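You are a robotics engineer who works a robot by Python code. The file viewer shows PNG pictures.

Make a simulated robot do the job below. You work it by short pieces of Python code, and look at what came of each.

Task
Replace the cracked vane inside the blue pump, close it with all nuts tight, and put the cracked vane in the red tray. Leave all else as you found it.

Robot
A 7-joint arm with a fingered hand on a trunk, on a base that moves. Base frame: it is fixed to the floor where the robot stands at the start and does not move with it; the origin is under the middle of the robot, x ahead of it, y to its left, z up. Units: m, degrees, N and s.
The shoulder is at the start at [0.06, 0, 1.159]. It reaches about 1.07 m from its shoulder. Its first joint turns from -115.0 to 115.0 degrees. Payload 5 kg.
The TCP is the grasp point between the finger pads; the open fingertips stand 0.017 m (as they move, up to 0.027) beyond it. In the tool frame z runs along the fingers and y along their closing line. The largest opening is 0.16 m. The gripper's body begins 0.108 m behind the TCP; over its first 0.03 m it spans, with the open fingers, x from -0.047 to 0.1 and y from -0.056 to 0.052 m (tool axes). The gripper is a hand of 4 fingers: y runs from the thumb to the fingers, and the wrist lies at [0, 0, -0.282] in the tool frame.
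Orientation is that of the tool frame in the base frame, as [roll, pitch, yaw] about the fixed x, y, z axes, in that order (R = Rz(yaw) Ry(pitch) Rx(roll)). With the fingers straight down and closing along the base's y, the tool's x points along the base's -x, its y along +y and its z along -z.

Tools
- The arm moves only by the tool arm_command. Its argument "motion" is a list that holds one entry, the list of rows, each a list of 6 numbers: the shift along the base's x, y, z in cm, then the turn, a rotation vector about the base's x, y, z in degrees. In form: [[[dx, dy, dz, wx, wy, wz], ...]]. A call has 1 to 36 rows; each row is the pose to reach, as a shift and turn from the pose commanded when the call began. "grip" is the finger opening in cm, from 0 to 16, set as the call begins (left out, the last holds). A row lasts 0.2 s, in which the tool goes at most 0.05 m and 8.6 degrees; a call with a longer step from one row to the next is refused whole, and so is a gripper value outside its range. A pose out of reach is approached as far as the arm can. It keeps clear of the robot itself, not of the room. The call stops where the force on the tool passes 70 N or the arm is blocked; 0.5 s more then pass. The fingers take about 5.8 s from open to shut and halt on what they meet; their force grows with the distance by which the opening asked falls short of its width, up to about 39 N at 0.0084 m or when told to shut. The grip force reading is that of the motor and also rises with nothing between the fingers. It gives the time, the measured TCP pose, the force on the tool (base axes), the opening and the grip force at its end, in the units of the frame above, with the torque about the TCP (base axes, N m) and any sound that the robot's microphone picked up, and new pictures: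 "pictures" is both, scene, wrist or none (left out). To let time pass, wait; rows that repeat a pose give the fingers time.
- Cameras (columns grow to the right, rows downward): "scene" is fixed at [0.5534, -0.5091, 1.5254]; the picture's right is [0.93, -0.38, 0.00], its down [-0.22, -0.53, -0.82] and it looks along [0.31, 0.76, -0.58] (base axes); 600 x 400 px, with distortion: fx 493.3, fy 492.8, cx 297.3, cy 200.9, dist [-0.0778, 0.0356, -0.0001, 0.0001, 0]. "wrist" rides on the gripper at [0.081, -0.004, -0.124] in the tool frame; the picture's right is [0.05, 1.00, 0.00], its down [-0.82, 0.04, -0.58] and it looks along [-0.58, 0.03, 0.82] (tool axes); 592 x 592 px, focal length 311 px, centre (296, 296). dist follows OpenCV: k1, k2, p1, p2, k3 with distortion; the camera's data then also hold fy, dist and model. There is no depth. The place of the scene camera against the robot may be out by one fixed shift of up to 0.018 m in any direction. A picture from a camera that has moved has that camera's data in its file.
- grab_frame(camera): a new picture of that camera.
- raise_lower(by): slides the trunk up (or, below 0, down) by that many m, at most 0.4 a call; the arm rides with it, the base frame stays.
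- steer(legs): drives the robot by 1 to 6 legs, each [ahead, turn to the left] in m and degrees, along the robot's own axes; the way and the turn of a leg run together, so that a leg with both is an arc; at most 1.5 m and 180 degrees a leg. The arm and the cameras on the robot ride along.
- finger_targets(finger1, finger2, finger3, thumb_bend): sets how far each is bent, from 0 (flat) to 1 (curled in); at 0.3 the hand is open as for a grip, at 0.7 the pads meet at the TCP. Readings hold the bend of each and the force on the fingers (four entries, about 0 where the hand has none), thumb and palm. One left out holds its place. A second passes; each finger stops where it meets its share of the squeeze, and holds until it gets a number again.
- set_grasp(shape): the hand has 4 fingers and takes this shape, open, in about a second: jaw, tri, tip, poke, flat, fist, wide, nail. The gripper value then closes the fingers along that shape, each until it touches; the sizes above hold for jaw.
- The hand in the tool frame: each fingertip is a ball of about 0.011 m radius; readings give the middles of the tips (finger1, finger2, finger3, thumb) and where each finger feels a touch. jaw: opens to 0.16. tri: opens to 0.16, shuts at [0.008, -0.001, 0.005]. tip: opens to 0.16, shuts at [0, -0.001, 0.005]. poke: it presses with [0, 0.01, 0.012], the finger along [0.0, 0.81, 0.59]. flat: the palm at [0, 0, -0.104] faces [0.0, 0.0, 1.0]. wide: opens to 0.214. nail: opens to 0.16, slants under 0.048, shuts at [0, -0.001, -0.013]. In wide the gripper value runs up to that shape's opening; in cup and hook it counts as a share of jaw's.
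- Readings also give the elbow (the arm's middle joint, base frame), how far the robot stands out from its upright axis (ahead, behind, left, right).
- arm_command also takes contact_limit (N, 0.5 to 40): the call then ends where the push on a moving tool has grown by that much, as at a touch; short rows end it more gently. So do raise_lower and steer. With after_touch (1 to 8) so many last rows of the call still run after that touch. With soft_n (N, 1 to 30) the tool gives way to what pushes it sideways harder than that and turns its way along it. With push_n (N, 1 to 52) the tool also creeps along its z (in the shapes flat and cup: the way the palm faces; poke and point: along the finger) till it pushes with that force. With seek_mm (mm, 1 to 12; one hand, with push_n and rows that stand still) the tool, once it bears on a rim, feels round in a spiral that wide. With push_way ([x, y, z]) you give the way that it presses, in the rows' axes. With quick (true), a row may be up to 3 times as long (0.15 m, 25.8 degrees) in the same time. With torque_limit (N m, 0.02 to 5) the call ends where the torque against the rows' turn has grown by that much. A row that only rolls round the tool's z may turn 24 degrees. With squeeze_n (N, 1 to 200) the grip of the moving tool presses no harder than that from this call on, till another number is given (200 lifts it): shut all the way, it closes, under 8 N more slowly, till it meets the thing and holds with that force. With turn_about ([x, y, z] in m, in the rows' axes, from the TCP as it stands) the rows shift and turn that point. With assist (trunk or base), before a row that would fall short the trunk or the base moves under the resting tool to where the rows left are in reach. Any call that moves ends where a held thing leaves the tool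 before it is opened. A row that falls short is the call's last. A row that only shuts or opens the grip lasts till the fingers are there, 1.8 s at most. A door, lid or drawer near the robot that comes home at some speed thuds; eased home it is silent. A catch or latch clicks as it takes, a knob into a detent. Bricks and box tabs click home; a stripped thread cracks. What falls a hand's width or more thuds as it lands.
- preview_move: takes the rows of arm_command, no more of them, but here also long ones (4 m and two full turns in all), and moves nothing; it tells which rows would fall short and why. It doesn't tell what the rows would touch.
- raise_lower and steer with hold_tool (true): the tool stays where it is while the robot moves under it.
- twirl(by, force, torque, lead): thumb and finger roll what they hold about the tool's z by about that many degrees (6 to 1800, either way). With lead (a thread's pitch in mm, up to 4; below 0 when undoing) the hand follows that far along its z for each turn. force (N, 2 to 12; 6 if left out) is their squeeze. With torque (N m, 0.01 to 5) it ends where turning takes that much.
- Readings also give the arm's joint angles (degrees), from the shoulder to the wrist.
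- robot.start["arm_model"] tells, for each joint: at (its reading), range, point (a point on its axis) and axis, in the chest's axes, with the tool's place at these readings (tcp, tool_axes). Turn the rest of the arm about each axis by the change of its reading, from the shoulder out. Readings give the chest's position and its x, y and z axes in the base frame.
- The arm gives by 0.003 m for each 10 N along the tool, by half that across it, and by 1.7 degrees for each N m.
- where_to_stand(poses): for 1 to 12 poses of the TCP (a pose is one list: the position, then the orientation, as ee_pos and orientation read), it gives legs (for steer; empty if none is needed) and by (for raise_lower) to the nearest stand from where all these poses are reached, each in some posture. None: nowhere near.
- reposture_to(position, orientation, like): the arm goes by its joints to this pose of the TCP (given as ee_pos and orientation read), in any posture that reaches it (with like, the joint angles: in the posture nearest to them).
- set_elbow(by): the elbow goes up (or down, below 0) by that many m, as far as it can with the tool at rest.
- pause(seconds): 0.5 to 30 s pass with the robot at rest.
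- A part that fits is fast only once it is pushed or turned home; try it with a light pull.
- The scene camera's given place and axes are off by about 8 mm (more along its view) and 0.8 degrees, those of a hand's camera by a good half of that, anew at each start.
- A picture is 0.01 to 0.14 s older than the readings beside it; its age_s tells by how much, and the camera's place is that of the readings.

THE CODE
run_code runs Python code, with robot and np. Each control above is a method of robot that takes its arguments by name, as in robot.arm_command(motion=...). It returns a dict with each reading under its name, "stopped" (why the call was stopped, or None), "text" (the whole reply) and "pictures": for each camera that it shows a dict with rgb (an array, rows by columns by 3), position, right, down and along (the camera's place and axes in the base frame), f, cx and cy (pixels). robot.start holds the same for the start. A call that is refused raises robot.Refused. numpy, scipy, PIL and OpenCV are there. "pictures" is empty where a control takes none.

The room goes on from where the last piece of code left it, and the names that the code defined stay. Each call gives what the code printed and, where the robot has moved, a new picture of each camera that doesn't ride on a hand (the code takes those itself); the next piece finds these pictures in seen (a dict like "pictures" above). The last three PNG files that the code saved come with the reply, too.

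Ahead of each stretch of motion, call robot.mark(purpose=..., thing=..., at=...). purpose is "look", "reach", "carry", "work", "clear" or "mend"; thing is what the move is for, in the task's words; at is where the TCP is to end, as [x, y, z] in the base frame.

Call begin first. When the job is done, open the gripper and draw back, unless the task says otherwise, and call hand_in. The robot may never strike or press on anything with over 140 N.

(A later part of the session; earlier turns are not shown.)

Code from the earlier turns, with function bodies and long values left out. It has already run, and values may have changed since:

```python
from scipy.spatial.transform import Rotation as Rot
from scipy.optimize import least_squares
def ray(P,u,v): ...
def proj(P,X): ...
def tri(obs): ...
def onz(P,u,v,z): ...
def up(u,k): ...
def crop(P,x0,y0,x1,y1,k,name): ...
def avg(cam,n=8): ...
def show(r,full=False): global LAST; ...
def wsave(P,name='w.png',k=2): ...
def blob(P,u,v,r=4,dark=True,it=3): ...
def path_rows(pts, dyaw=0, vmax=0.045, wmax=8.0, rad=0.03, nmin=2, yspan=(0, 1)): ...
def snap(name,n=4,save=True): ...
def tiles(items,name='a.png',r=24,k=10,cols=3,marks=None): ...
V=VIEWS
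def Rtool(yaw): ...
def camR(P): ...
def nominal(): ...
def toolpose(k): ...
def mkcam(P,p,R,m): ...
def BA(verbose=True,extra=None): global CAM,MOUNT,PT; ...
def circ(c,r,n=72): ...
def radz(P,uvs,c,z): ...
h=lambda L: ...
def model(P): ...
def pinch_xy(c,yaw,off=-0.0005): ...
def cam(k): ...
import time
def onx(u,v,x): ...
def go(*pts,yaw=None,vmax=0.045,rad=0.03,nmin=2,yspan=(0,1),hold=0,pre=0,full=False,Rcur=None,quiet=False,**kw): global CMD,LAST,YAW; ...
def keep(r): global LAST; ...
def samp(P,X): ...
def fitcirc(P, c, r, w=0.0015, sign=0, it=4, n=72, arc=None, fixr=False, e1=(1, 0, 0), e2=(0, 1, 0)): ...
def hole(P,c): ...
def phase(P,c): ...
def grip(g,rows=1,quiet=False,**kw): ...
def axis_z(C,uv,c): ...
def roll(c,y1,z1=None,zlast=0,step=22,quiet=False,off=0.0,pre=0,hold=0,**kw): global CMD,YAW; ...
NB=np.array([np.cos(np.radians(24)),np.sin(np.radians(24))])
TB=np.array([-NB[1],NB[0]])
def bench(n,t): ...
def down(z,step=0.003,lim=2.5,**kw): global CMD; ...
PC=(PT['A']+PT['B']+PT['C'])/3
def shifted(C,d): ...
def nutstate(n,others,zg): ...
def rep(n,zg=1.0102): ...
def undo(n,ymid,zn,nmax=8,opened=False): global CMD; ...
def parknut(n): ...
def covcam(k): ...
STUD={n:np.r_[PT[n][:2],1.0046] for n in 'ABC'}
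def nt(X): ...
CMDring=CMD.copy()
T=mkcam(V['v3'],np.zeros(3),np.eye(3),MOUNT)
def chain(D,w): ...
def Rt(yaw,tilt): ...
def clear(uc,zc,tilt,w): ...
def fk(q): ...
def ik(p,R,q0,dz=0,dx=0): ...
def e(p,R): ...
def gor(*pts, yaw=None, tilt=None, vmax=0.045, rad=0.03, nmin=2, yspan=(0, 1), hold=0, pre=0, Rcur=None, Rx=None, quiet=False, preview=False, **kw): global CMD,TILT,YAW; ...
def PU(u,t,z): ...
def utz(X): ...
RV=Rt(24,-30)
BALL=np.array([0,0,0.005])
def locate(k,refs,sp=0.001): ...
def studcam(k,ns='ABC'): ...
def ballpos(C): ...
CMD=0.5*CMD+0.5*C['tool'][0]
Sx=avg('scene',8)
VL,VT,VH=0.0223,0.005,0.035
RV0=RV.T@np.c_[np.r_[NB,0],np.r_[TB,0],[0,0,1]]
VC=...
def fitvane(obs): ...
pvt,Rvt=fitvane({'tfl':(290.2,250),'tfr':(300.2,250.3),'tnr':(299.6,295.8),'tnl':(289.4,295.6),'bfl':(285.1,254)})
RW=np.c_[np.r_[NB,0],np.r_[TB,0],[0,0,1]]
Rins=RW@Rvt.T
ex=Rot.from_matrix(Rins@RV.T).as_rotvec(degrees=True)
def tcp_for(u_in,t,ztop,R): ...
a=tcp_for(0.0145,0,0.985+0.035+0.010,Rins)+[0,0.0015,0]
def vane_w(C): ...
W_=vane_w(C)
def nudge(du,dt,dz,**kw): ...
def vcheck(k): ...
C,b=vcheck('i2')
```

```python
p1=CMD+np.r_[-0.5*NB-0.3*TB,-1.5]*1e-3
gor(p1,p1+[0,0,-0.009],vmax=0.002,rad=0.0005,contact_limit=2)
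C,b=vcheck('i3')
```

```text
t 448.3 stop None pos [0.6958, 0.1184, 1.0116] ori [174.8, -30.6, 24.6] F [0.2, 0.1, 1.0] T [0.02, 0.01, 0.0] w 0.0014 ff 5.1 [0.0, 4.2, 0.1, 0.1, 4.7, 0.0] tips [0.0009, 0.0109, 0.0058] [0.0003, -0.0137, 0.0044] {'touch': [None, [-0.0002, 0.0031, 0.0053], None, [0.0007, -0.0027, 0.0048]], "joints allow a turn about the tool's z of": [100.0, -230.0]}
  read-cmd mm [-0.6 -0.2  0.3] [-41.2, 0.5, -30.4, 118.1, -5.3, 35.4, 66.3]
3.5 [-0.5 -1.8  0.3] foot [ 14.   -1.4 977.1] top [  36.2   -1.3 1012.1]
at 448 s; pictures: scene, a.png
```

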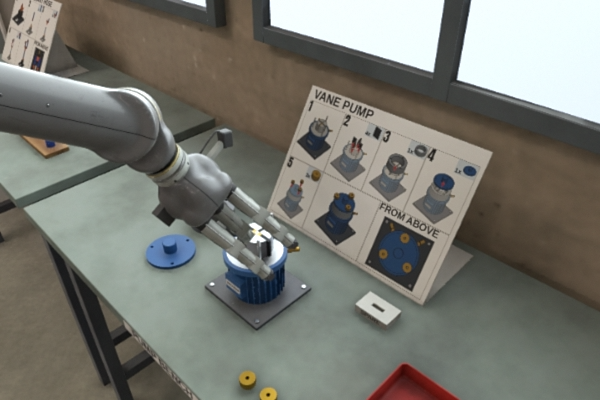

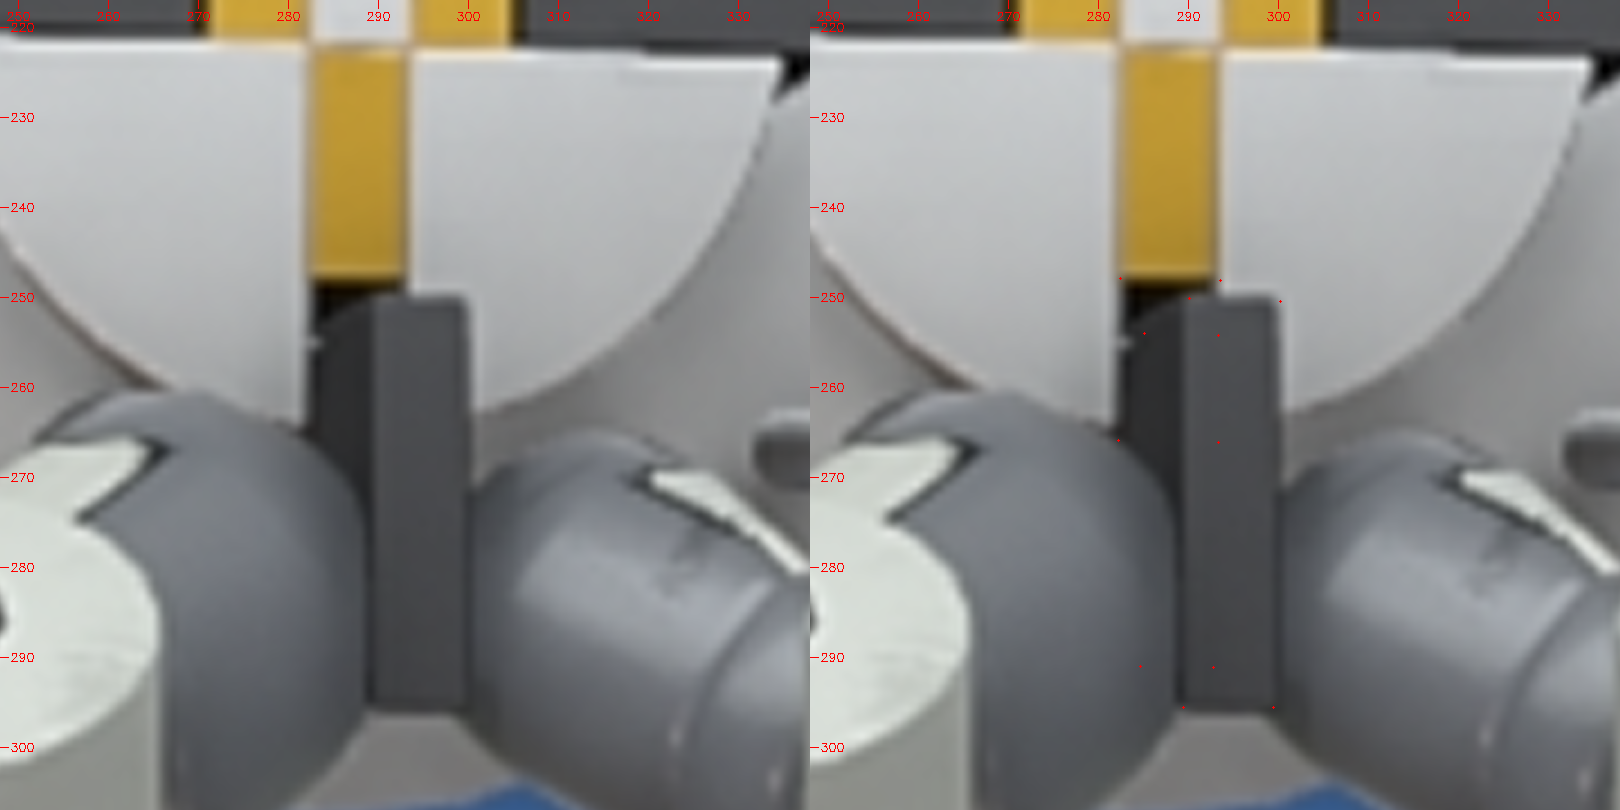

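```python
p1=CMD+np.r_[1.1*TB,-3]*1e-3
gor(p1,p1+[0,0,-0.0235],vmax=0.003,rad=0.001,contact_limit=2.5)
C,b=vcheck('i4')
```

```text
t 450.9 stop None pos [0.6955, 0.1201, 0.9848] ori [174.8, -30.6, 24.6] F [-0.4, -0.3, 0.1] T [0.02, 0.03, -0.04] w 0.0014 ff 4.1 [0.0, 5.1, 0.1, 0.0, 4.3, 0.0] tips [0.0009, 0.0109, 0.0058] [0.0003, -0.0137, 0.0044] {'touch': [None, [0.0002, 0.003, 0.0064], None, [0.0, -0.0027, 0.0056]], "joints allow a turn about the tool's z of": [110.0, -240.0]}
  read-cmd mm [-0.5  0.5  0. ] [-40.6, 2.6, -30.0, 120.4, -1.2, 30.7, 65.3]
7.9 [ 0. -2. -0.] foot [ 13.3   0.4 950. ] top [ 35.5   0.6 985.1]
at 451 s; pictures: scene, a.png
```

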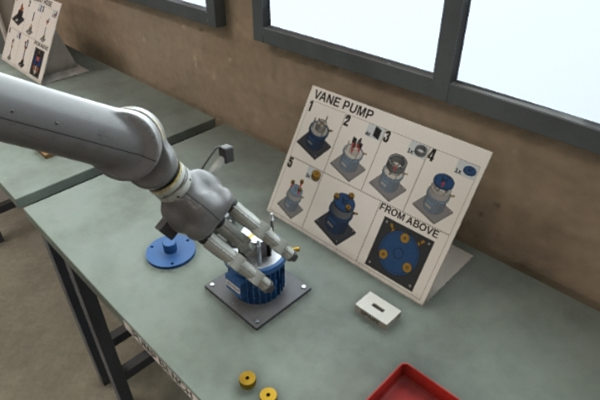

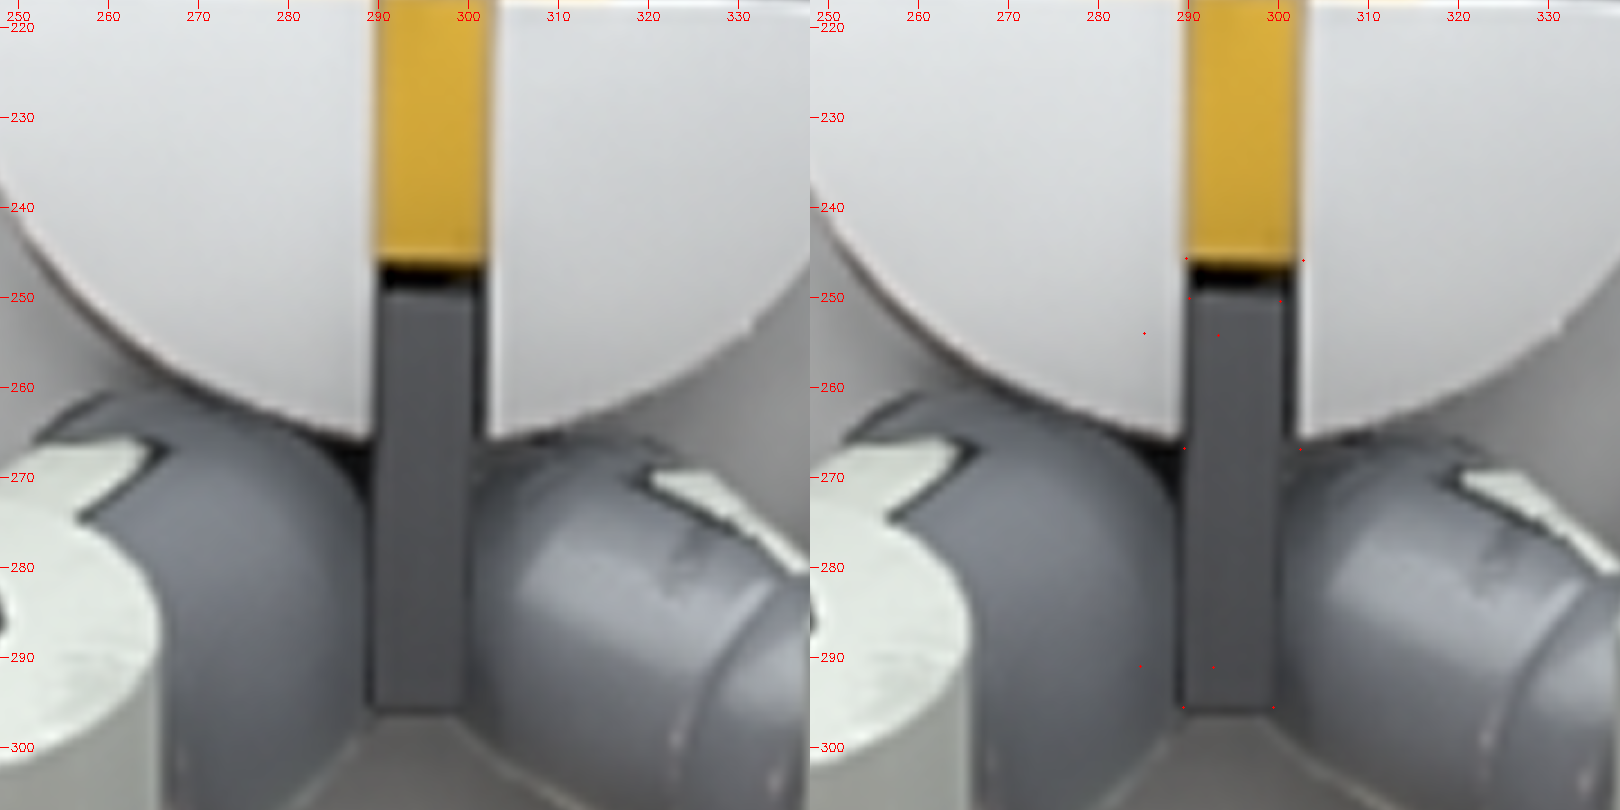

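```python
robot.mark(purpose='work',thing='spare vane',at=(CMD+np.r_[0.0013*NB,-0.001]).tolist())
nudge(-1.3,-0.2,-0.9,nmin=2,hold=1)
C,b=vcheck('i5')
```

```text
t 451.6 stop None pos [0.696, 0.1197, 0.9831] ori [174.8, -30.6, 24.6] F [0.1, -0.8, 0.8] T [0.01, 0.01, 0.0] w 0.0014 ff 3.9 [0.0, 4.9, 0.0, 0.0, 4.2, 0.1] tips [0.0009, 0.0109, 0.0058] [0.0003, -0.0137, 0.0044] {'touch': [None, [0.0008, 0.0034, 0.0069], None, [-0.0005, -0.0018, 0.0054]], "joints allow a turn about the tool's z of": [110.0, -240.0]}
  read-cmd mm [-1.2 -0.3 -0.8] [-40.6, 2.8, -30.0, 120.5, -1.0, 30.4, 65.2]
1.5 [-0.3 -0.9 -0.2] foot [ 13.1   0.4 948.5] top [ 35.3   0.5 983.5]
at 452 s; pictures: scene, a.png
```

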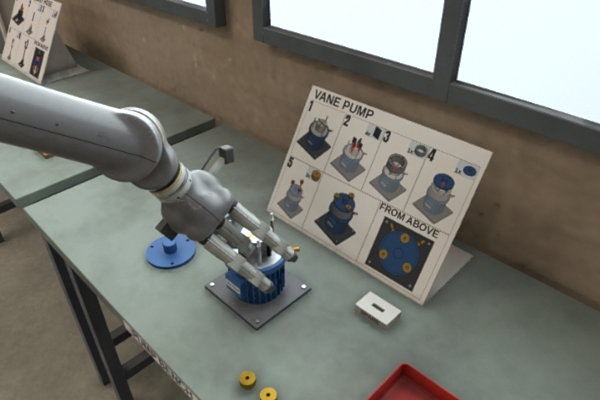

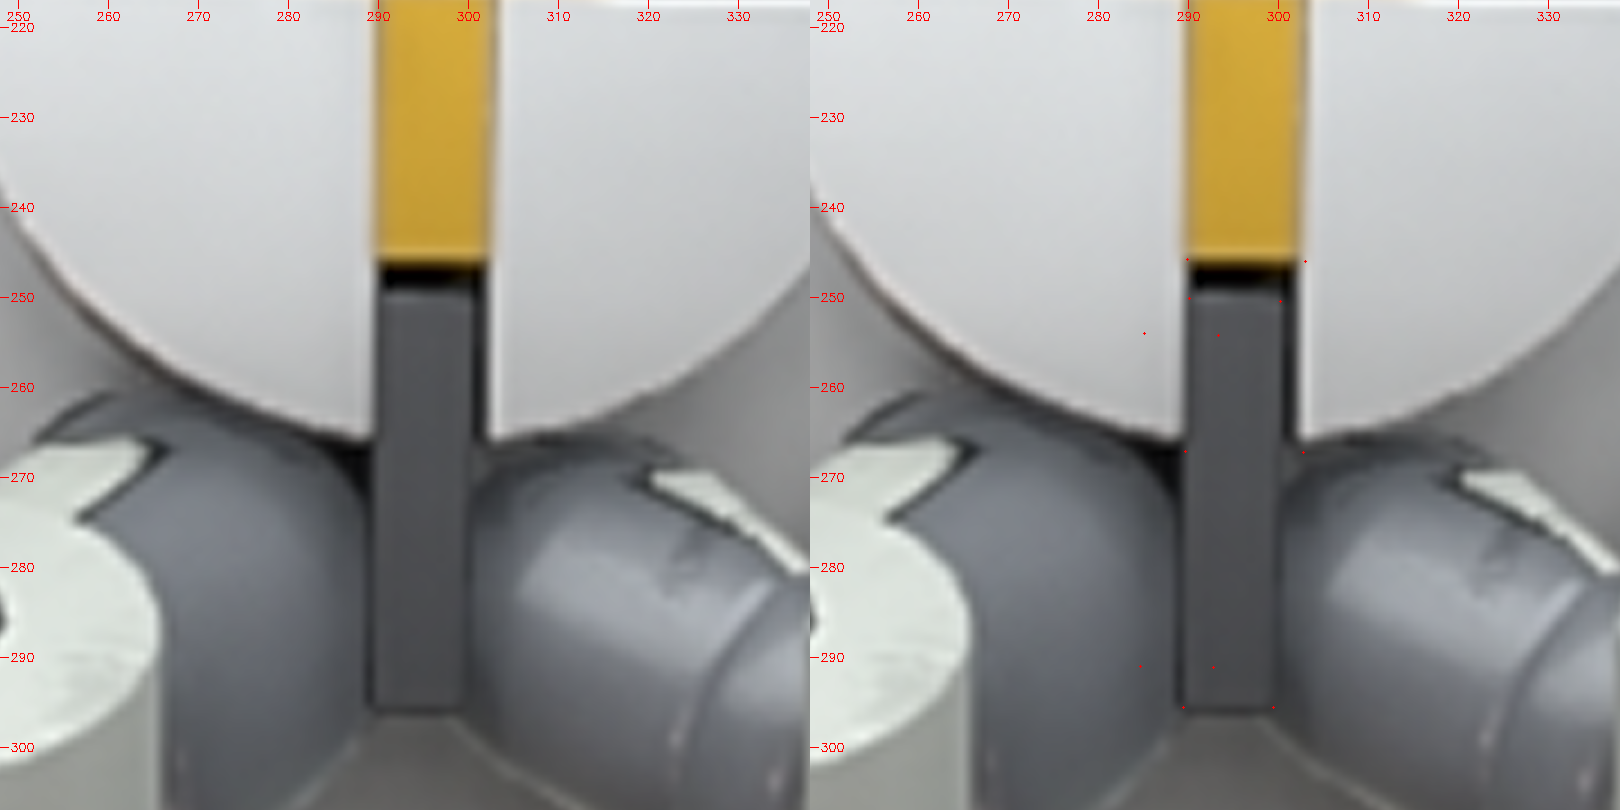

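```python
nudge(-1.6,0,-0.8,nmin=2,hold=2)
C,b=vcheck('i6')
```

```text
t 452.9 stop None pos [0.6959, 0.1194, 0.9817] ori [174.8, -30.6, 24.6] F [-1.6, -1.8, 0.2] T [-0.01, 0.07, -0.02] w 0.0015 ff 10.0 [0.1, 9.8, 0.0, 0.1, 8.9, 0.1] tips [0.0009, 0.0109, 0.0058] [0.0003, -0.0137, 0.0044] {'mean force': [-1.79, -1.95, 0.22], 'touch': [None, [0.0018, 0.0037, 0.0083], None, [0.0004, -0.0049, 0.0075]], "joints allow a turn about the tool's z of": [110.0, -240.0]}
  read-cmd mm [-2.8 -1.2 -1.4] [-40.5, 3.0, -30.0, 120.5, -0.7, 30.4, 65.0]
3.7 [-0.2 -1.7  0.6] foot [ 12.8  -0.1 946.8] top [ 35.    0.1 981.8]
at 453 s; pictures: scene, a.png
```

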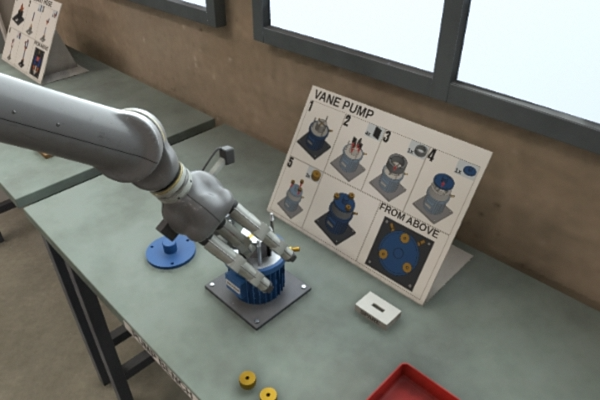

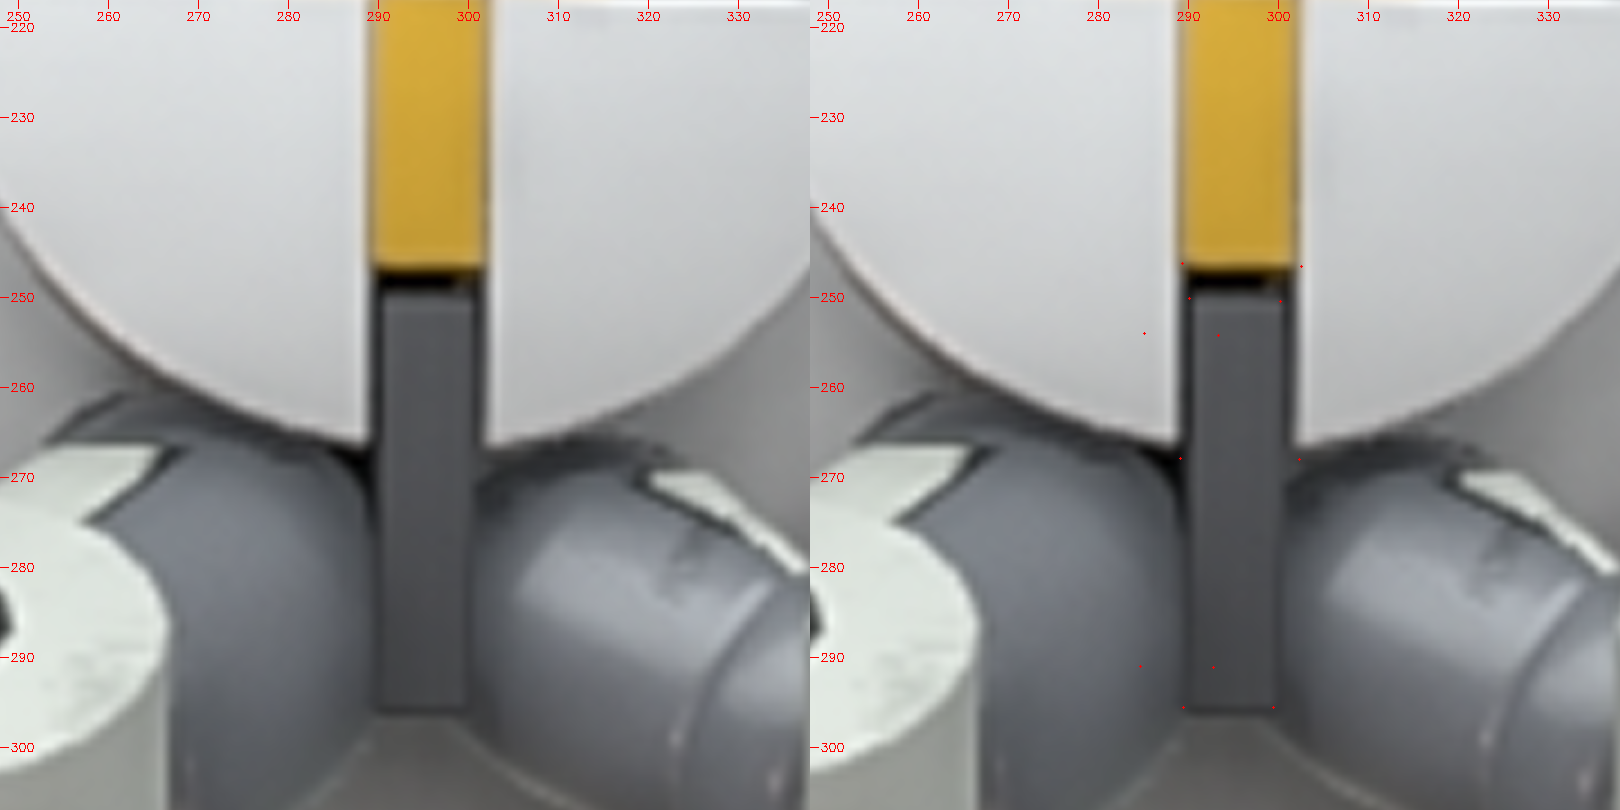

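```python
nudge(1.0,0,0.3,nmin=1,hold=4,grip=1.3)
C,b=vcheck('i7')
tiles([(V['i7'],293,245),(V['e3'],293,245)],r=75,k=6,cols=2)
```

```text
t 454.4 stop None pos [0.6979, 0.1201, 0.9816] ori [174.8, -30.6, 24.6] F [0.1, -0.2, 0.2] T [0.0, 0.01, -0.01] w 0.0124 ff 0.1 [0.0, 0.0, 0.0, 0.0, 0.1, 0.0] tips [-0.0004, 0.0174, 0.0055] [0.0, -0.0191, 0.0038] {'mean force': [-0.44, -0.16, -0.13], "joints allow a turn about the tool's z of": [110.0, -240.0]}
  read-cmd mm [ 0.1 -0.1 -1.8] [-40.5, 3.1, -30.0, 120.4, -0.6, 30.3, 65.0]
1.6 [-0.4 -1.2  0.3] foot [ 11.6   0.3 947.1] top [ 33.8   0.5 982.2]
at 454 s; pictures: scene, a.png
```

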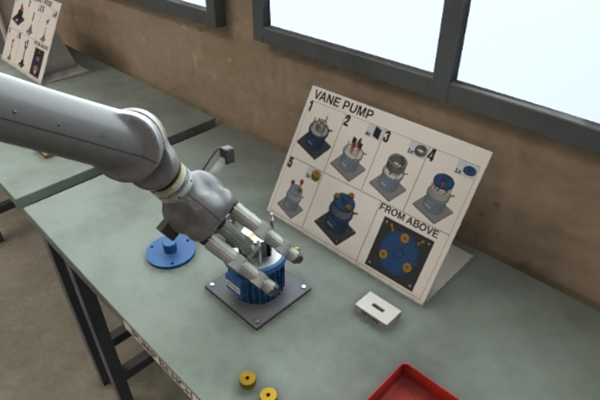

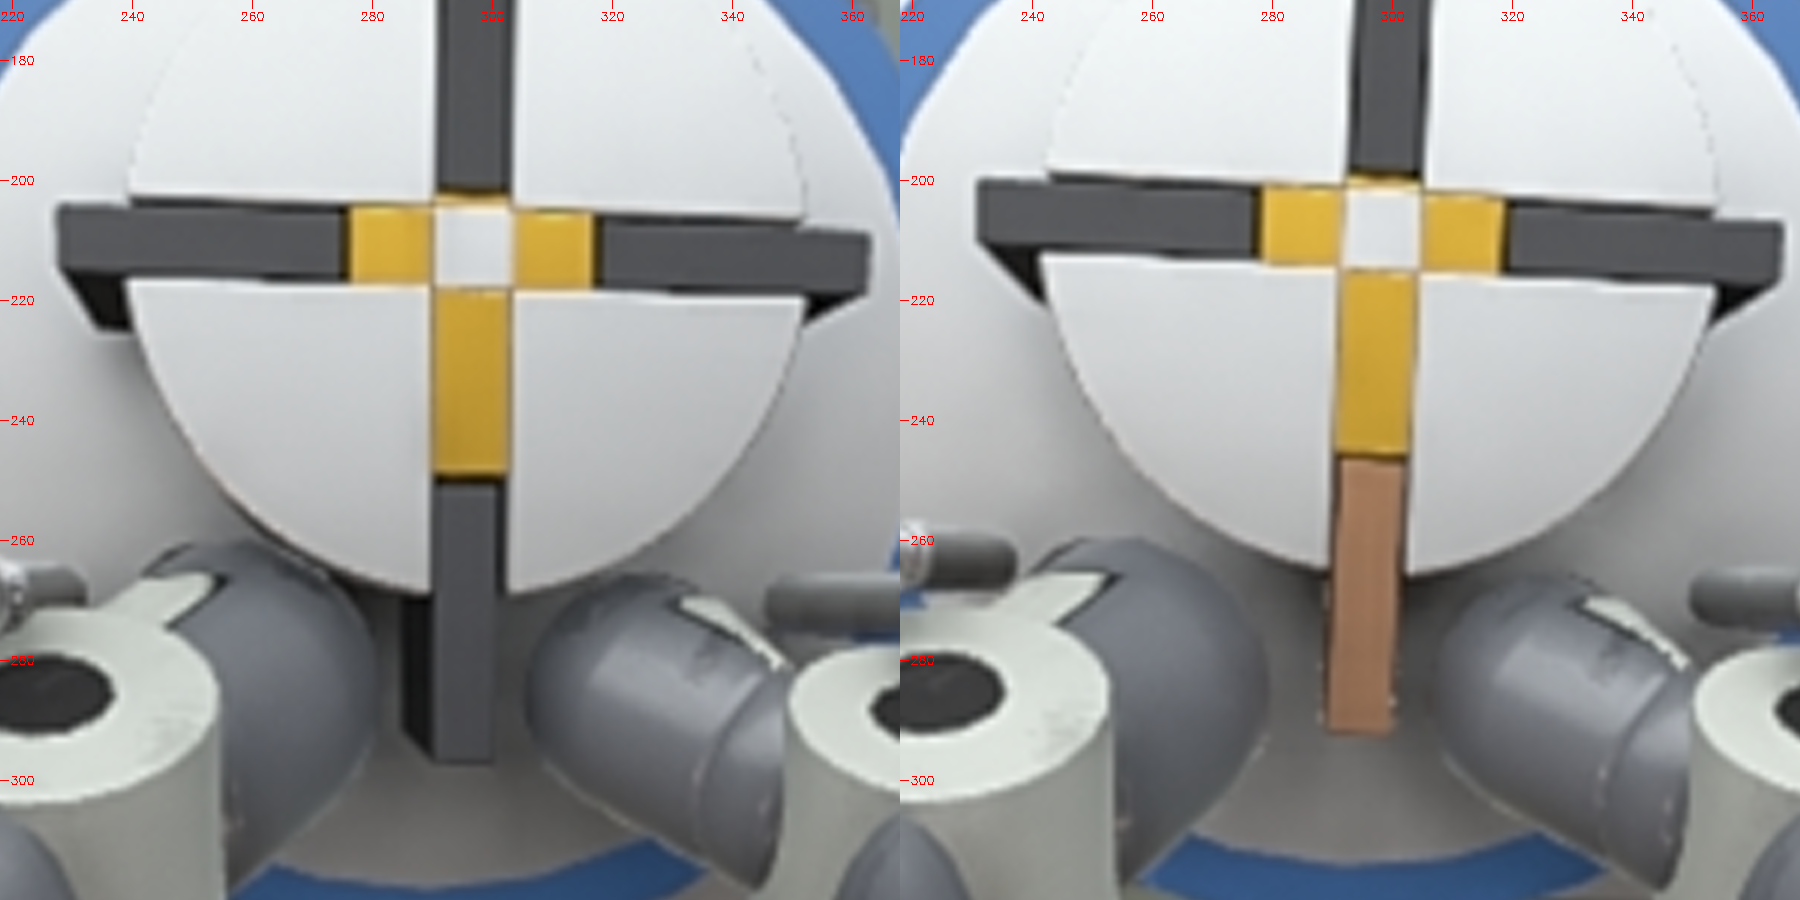

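```python
C=studcam('i7');b0=utz(ballpos(C));print(b0)
p1=CMD+np.r_[-(49-b0[0])*NB,0]*1e-3
gor(p1,p1+[0,0,-0.004],vmax=0.007,rad=0.003,Rx=-ex,yspan=(0.4,1),quiet=True)
grip(0.1,rows=2,quiet=True)
r=nudge(-8.5,0,0,vmax=0.0012,contact_limit=2)
time.sleep(0.5);snap('i8',4,False);C=studcam('i8');print(utz(ballpos(C)))
tiles([(C,293,235)],r=75,k=6,cols=1)
```

```text
[ 29.8   0.6 977.7]
t 459.1 stop None pos [0.6869, 0.1146, 0.9787] ori [179.7, -30.0, 23.9] F [-0.9, -0.9, 0.8] T [0.01, 0.01, 0.01] w 0.0 ff 3.1 [0.0, 0.0, 0.0, 0.0, 0.1, 0.1] tips [0.0001, 0.0062, 0.0063] [-0.0003, -0.0125, 0.0036] {"joints allow a turn about the tool's z of": [120.0, -220.0]}
  read-cmd mm [-1.1 -1.3 -0.7] [-37.9, 2.4, -30.7, 121.2, 10.2, 33.4, 51.4]
[ 42.5   0.2 974.4]
at 459 s; pictures: scene, a.png
```

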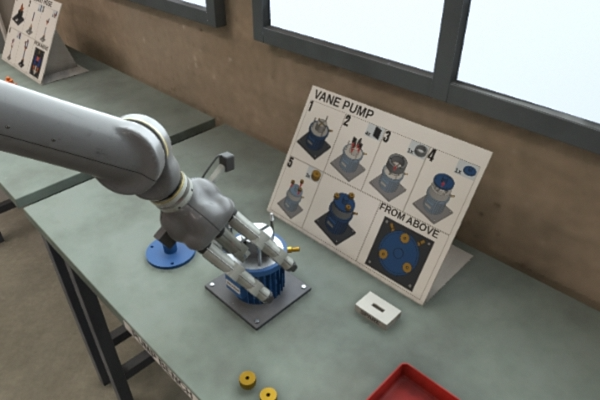

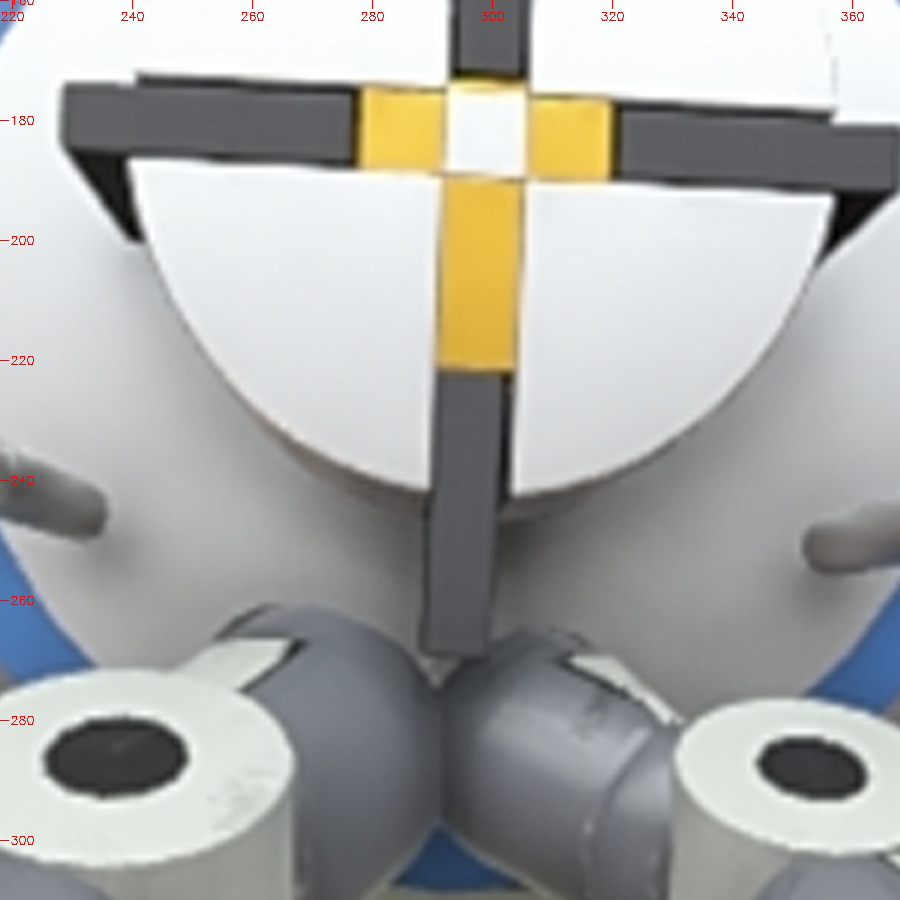

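```python
q=CMDring[:2]
robot.mark(purpose='clear',thing='spare vane',at=(CMD+np.r_[-0.03*NB,0.06]).tolist())
p1=CMD+np.r_[-0.028*NB,0.005]
robot.mark(purpose='reach',thing='pump ring',at=[*q,0.882])
gor(p1,p1+[0,0,0.075],[*q,1.04],[*q,0.945],tilt=0,rad=0.05,vmax=0.035,yspan=(0.2,0.8),quiet=True,grip=8)
show(robot.set_grasp(shape='jaw'))
time.sleep(0.5);snap('g1',4);C=cam('g1')
def ringfit(C,c0,z,a0=24,hr=0.0045,R0=0.0505):
    c,r,e_=fitcirc(C,[*c0[:2],z],R0,0.004,n=180,it=6);H=[]
    for a in (a0-120,a0+120,a0):
        H.append(fitcirc(C,c+0.0428*np.array([np.cos(np.radians(a)),np.sin(np.radians(a)),0]),hr,0.0012,it=3))
    print('rim',c,round(r*1e3,2),round(e_,2))
    for h_ in H:print('  hole',h_[0],round(h_[1]*1e3,2),round(h_[2],2),'at',round(np.linalg.norm(h_[0]-c)*1e3,2),round(np.degrees(np.arctan2(*(h_[0]-c)[1::-1])),2))
    return c,[h_[0] for h_ in H]
c,H=ringfit(C,q,0.886);print(C['tool'][0],CMD)
Sx=avg('scene',12);crop(Sx,210,195,300,285,10,'a.png')
```

```text
t 463.9 stop None pos [0.6988, 0.3762, 0.9431] ori [-180.0, -0.1, 24.3] F [-0.1, 0.7, 0.1] T [-0.03, -0.02, 0.02] w 0.16 ff 0.1 [0.1, 0.0, 0.0, 0.0, 0.0, 0.0] tips [0.0004, 0.089, 0.0068] [-0.0001, -0.0907, 0.0045] {}
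rim [0.6994 0.3747 0.886 ] 50.18 0.06
  hole [0.6946 0.3326 0.886 ] 4.36 0.19 at 42.43 -96.44
  hole [0.6646 0.3995 0.886 ] 4.32 0.13 at 42.66 144.5
  hole [0.7382 0.3922 0.886 ] 3.23 0.06 at 42.55 24.22
[0.6989 0.3765 0.9437] [0.6973 0.3761 0.945 ]
at 464 s; pictures: scene, w.png, a.png
```

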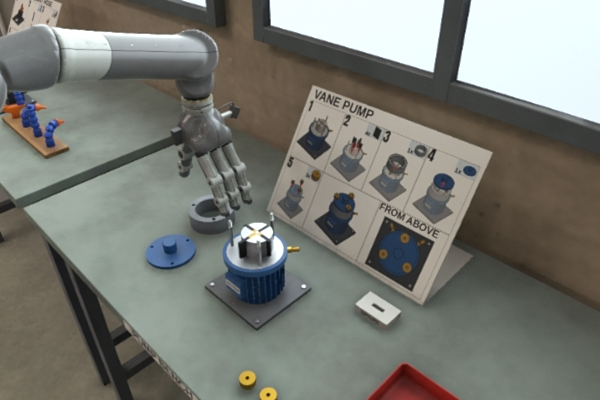

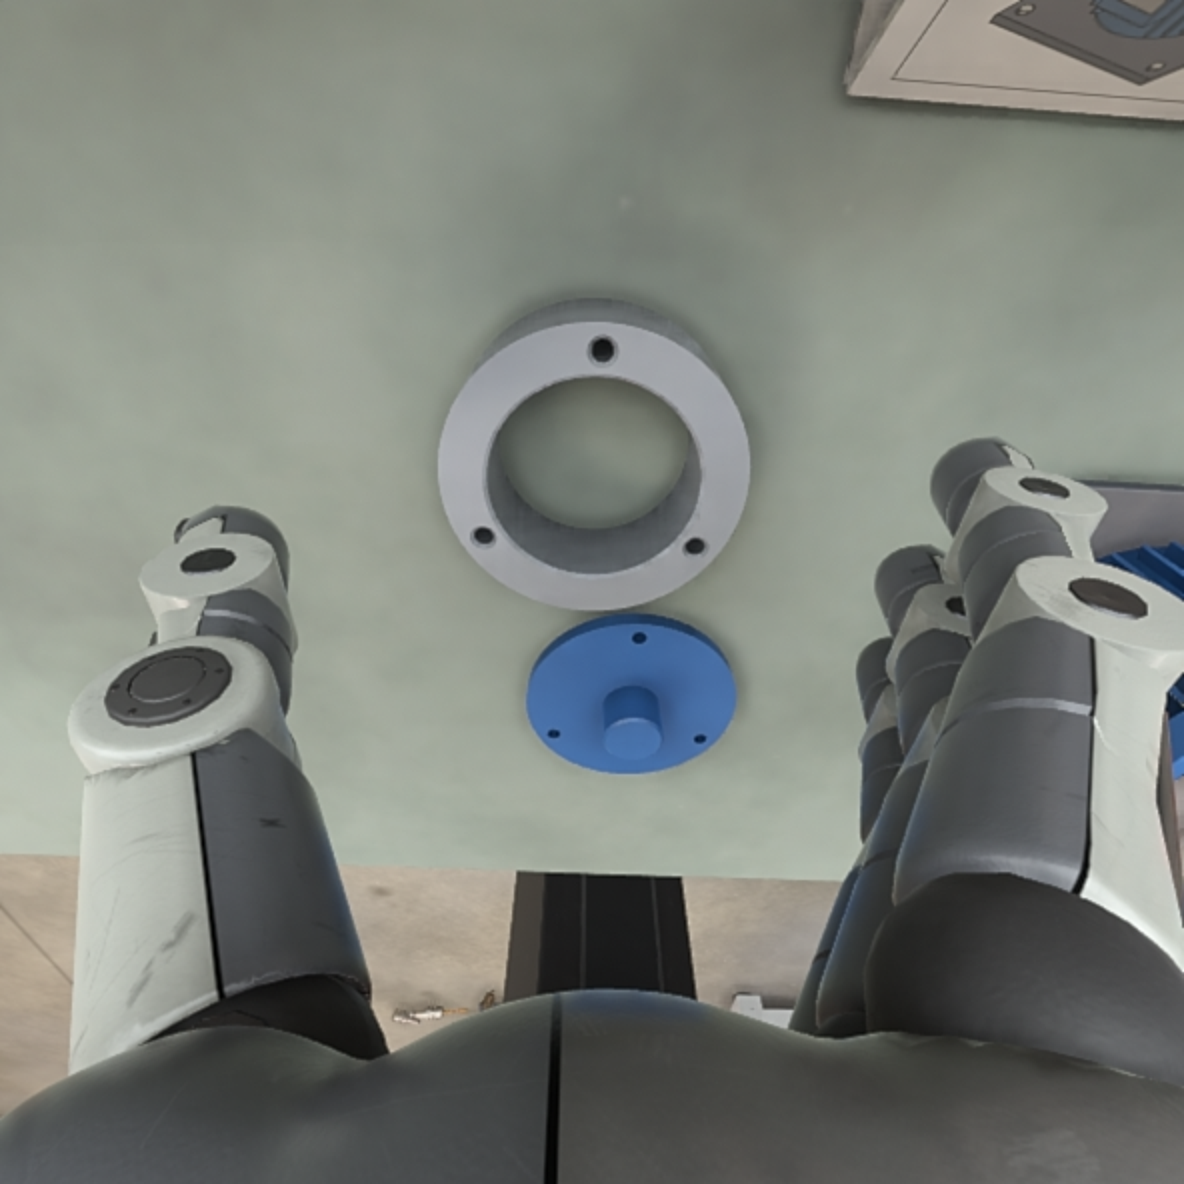

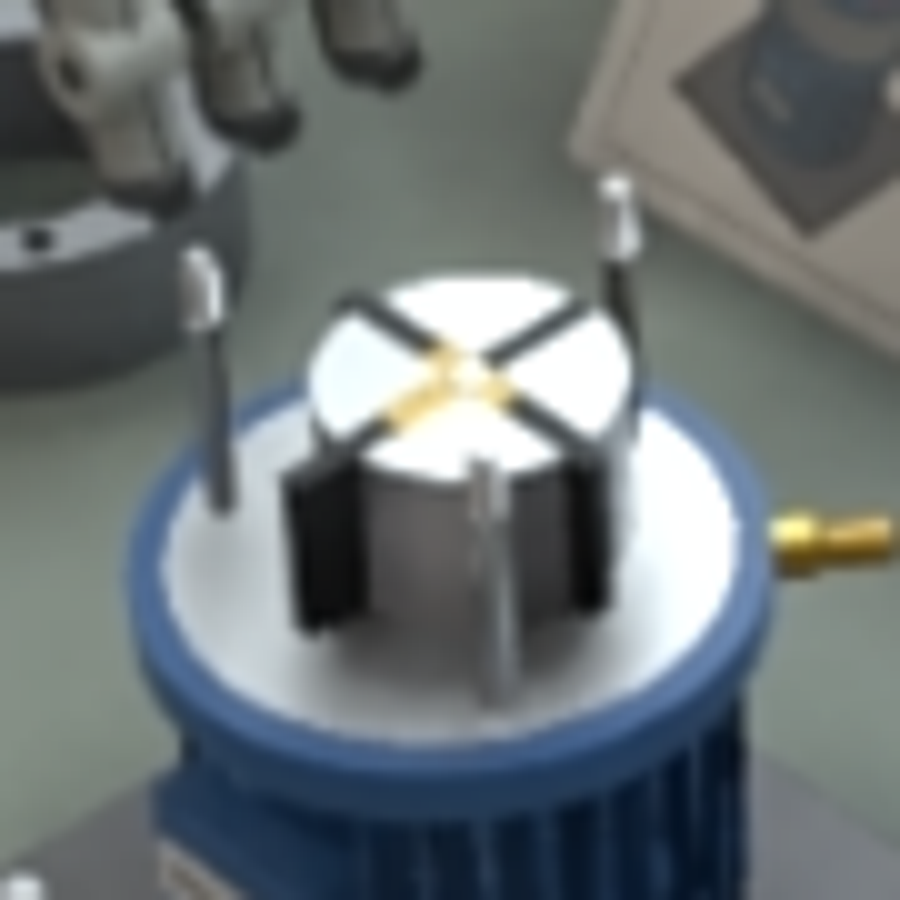

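```python
CMD=0.5*CMD+0.5*C['tool'][0];cr=c.copy()
gor([*cr[:2],0.92],[*cr[:2],0.882],vmax=0.013,grip=11.4,rad=0.01,hold=1,Rcur=C['tool'][1])
time.sleep(0.5);snap('g2',4,False);C=cam('g2');c,H=ringfit(C,cr,0.885);d=(c-C['tool'][0])[:2];print(d*1e3)
assert max(LAST['finger forces'])<2
gor(CMD+np.r_[0.8*d,0],nmin=1,hold=7,grip=8,squeeze_n=20)
time.sleep(0.5);snap('g3',4);C=cam('g3');c,H=ringfit(C,cr,0.885);print((c-C['tool'][0])*1e3)
for k in ('e1','e2','e3','e5','i1'):
    Ck=studcam(k);print(k,fitcirc(Ck,[*PC[:2],0.949],0.057,0.002,n=180),fitcirc(Ck,[*PC[:2],0.9495],0.0505,0.0015,n=180))
```

```text
t 465.9 stop None pos [0.6989, 0.3743, 0.8824] ori [180.0, 0.0, 23.8] F [0.4, -0.6, 0.2] T [0.0, 0.01, 0.01] w 0.1133 ff 0.1 [0.1, 0.0, 0.1, 0.1, 0.0, 0.0] tips [-0.0002, 0.0673, 0.0061] [-0.0001, -0.0688, 0.0038] {"joints allow a turn about the tool's z of": [180.0, -270.0]}
  read-cmd mm [-0.5 -0.4  0.4] [-44.6, 41.8, -17.1, 73.2, -10.0, 78.8, 71.1]
rim [0.699  0.3743 0.885 ] 50.23 0.08
  hole [0.6945 0.332  0.885 ] 4.49 0.1 at 42.55 -96.12
  hole [0.6646 0.3992 0.885 ] 4.44 0.05 at 42.5 144.18
  hole [0.7385 0.3919 0.885 ] 3.62 0.14 at 43.18 23.97
[-0.7394  0.1275]
t 468.3 stop None pos [0.6973, 0.3754, 0.8837] ori [-179.9, 0.0, 23.8] F [-1.5, 0.5, -0.5] T [0.04, -0.03, 0.0] w 0.0887 ff 20.1 [4.7, 9.4, 5.2, 0.0, 19.9, 0.1] tips [0.0003, 0.0579, 0.006] [-0.0004, -0.0601, 0.0041] {'mean force': [-0.29, 0.38, -0.15], 'touch': [[0.0247, 0.0455, 0.0064], [0.0, 0.0503, 0.0063], [-0.0253, 0.0445, 0.0052], [0.0006, -0.0492, 0.0035]], "joints allow a turn about the tool's z of": [180.0, -270.0]}
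  read-cmd mm [-1.5  0.6  1.7] [-44.7, 41.6, -17.1, 73.5, -10.0, 78.7, 71.2]
rim [0.6989 0.3752 0.885 ] 50.26 0.08
  hole [0.6943 0.333  0.885 ] 4.38 0.13 at 42.42 -96.2
  hole [0.6644 0.4001 0.885 ] 4.45 0.07 at 42.53 144.22
  hole [0.7378 0.3928 0.885 ] 3.31 0.04 at 42.75 24.24
[0.4961 0.0078 2.3794]
e1 (array([0.7276, 0.1318, 0.949 ]), np.float64(0.057138673215048584), np.float64(0.10707278232309492)) (array([0.7276, 0.1317, 0.9495]), np.float64(0.05030051070809104), np.float64(0.09656552740736069))
e2 (array([0.7275, 0.1312, 0.949 ]), np.float64(0.056844534025196715), np.float64(0.15366143543950675)) (array([0.7277, 0.1312, 0.9495]), np.float64(0.05009852189367007), np.float64(0.11387439044173442))
e3 (array([0.7278, 0.1313, 0.949 ]), np.float64(0.0568322722777775), np.float64(0.1433553861459394)) (array([0.7279, 0.1313, 0.9495]), np.float64(0.05002277333491406), np.float64(0.12313321800081975))
e5 (array([0.7277, 0.1312, 0.949 ]), np.float64(0.057020212193147506), np.float64(0.20059879639883552)) (array([0.7278, 0.1312, 0.9495]), np.float64(0.05024368463605688), np.float64(0.15495738021727504))
i1 (array([0.7277, 0.1313, 0.949 ]), np.float64(0.05707429063516677), np.float64(0.18708121566773234)) (array([0.7278, 0.1313, 0.9495]), np.float64(0.050247808082276496), np.float64(0.13712782761247239))
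at 468 s; pictures: scene, w.png
```

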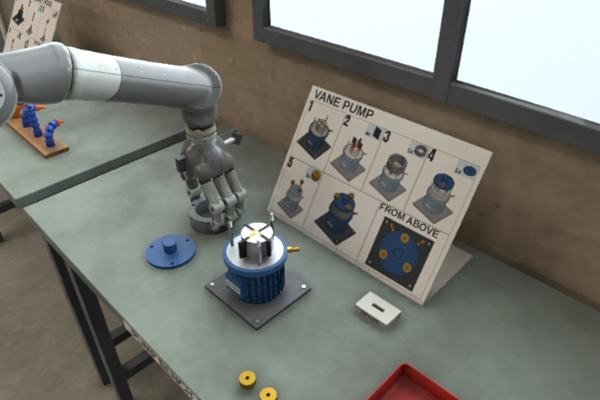

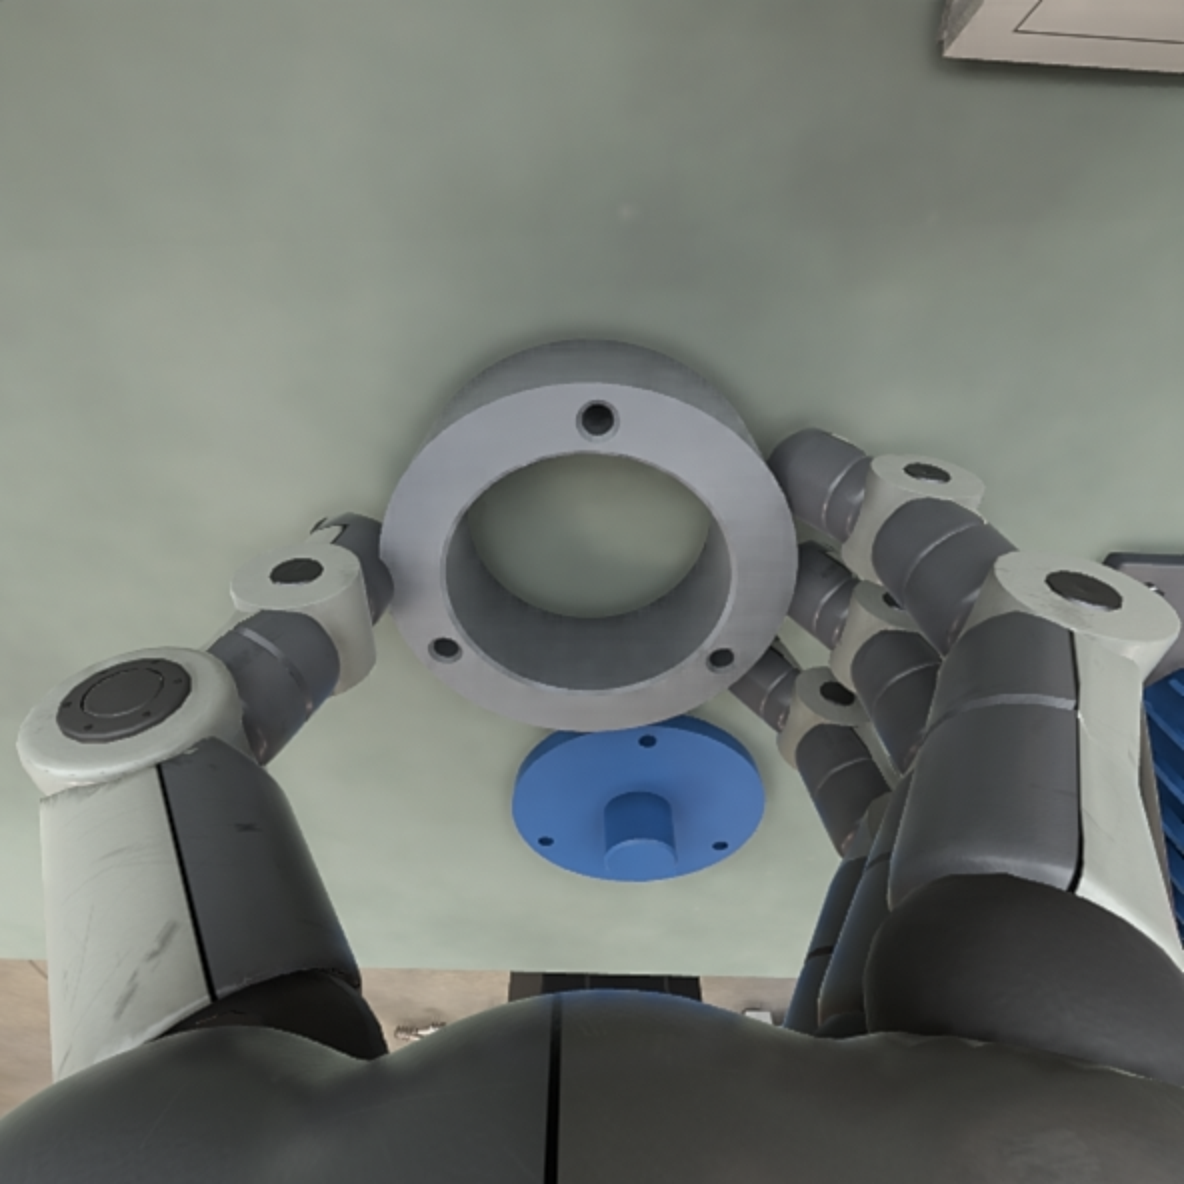

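```python
p3,R3=C['tool'];ring_t=R3.T@(c-p3);ringR_t=R3.T.copy();holes_t=[R3.T@(h_-p3) for h_ in H]
robot.mark(purpose='carry',thing='pump ring',at=[*PC[:2],0.982])
a=np.r_[PC[:2]-(c-p3)[:2]+[0.0003,0.0015],1.047]
gor([*CMD[:2],1.065],[*a[:2],1.068],a,rad=0.07,vmax=0.035,hold=2)
FL=np.array([0.7277,0.1313,0.949])
def ringcheck(k):
    time.sleep(0.5);snap(k,4);C=cam(k)
    arc=np.r_[np.linspace(24-95,24+95,120),np.linspace(204-30,204+30,40)]
    c1,r1,e1=fitcirc(C,FL,0.057,0.003,arc=arc,it=6,fixr=True);C=shifted(C,FL-c1)
    c2,r2,e2=fitcirc(C,FL+[0,0,0.0005],0.0502,0.001,arc=np.r_[np.linspace(24-50,24+50,60),np.linspace(204-35,204+35,40)],fixr=True)
    p,R=C['tool'];c0=p+R@ring_t;print('flange shift',np.round((FL-c1)*1e3,1),round(e1,2),np.round((c2-FL)*1e3,1),'tool',p,Rot.from_matrix(R).as_euler('xyz',degrees=True),'ring by model',utz(c0))
    c,H=ringfit(C,c0,c0[2]);print('ring',utz(c),'bottom',utz(c+R@ringR_t@[0,0,-0.035]))
    return C,c
C,c=ringcheck('g4')
Sx=avg('scene',8);tiles([(C,293,265,proj(C,[STUD[n] for n in 'ABC']+[PU(-0.0065,0,0.985),PU(0.011,0,0.985)]+list(circ(FL,0.057)))),],r=125,k=4,cols=1);crop(Sx,205,175,305,275,8,'b.png')
```

```text
t 472.1 stop None pos [0.7268, 0.1326, 1.0469] ori [179.8, 0.3, 23.8] F [0.5, 0.7, -4.8] T [-0.02, 0.01, -0.01] w 0.0887 ff 20.2 [4.7, 9.5, 5.3, 0.0, 19.6, 0.1] tips [0.0003, 0.0579, 0.006] [-0.0004, -0.0601, 0.0041] {'mean force': [0.44, 0.06, -4.69], 'touch': [[0.0245, 0.0453, 0.0064], [0.001, 0.0507, 0.006], [-0.025, 0.044, 0.0062], [-0.0005, -0.0501, 0.0038]], "joints allow a turn about the tool's z of": [210.0, -230.0]}
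  read-cmd mm [-0.7 -0.2 -0.1] [-28.3, 24.9, -22.3, 76.4, -20.3, 96.7, 43.6]
flange shift [-0.5 -1.7  0. ] 0.19 [-0.4 -0.2  0.5] tool [0.7263 0.1309 1.0467] [179.8399   0.3645  23.7467] ring by model [   0.9    0.1 1049. ]
rim [0.7268 0.1309 1.049 ] 50.31 0.1
  hole [0.7222 0.0888 1.049 ] 4.42 0.1 at 42.35 -96.22
  hole [0.6925 0.1559 1.049 ] 4.42 0.1 at 42.44 143.98
  hole [0.7664 0.1487 1.049 ] 3.63 0.13 at 43.38 24.2
ring [   1.    0. 1049.] bottom [   1.2   -0.1 1014. ]
at 472 s; pictures: scene, w.png, a.png, b.png
```

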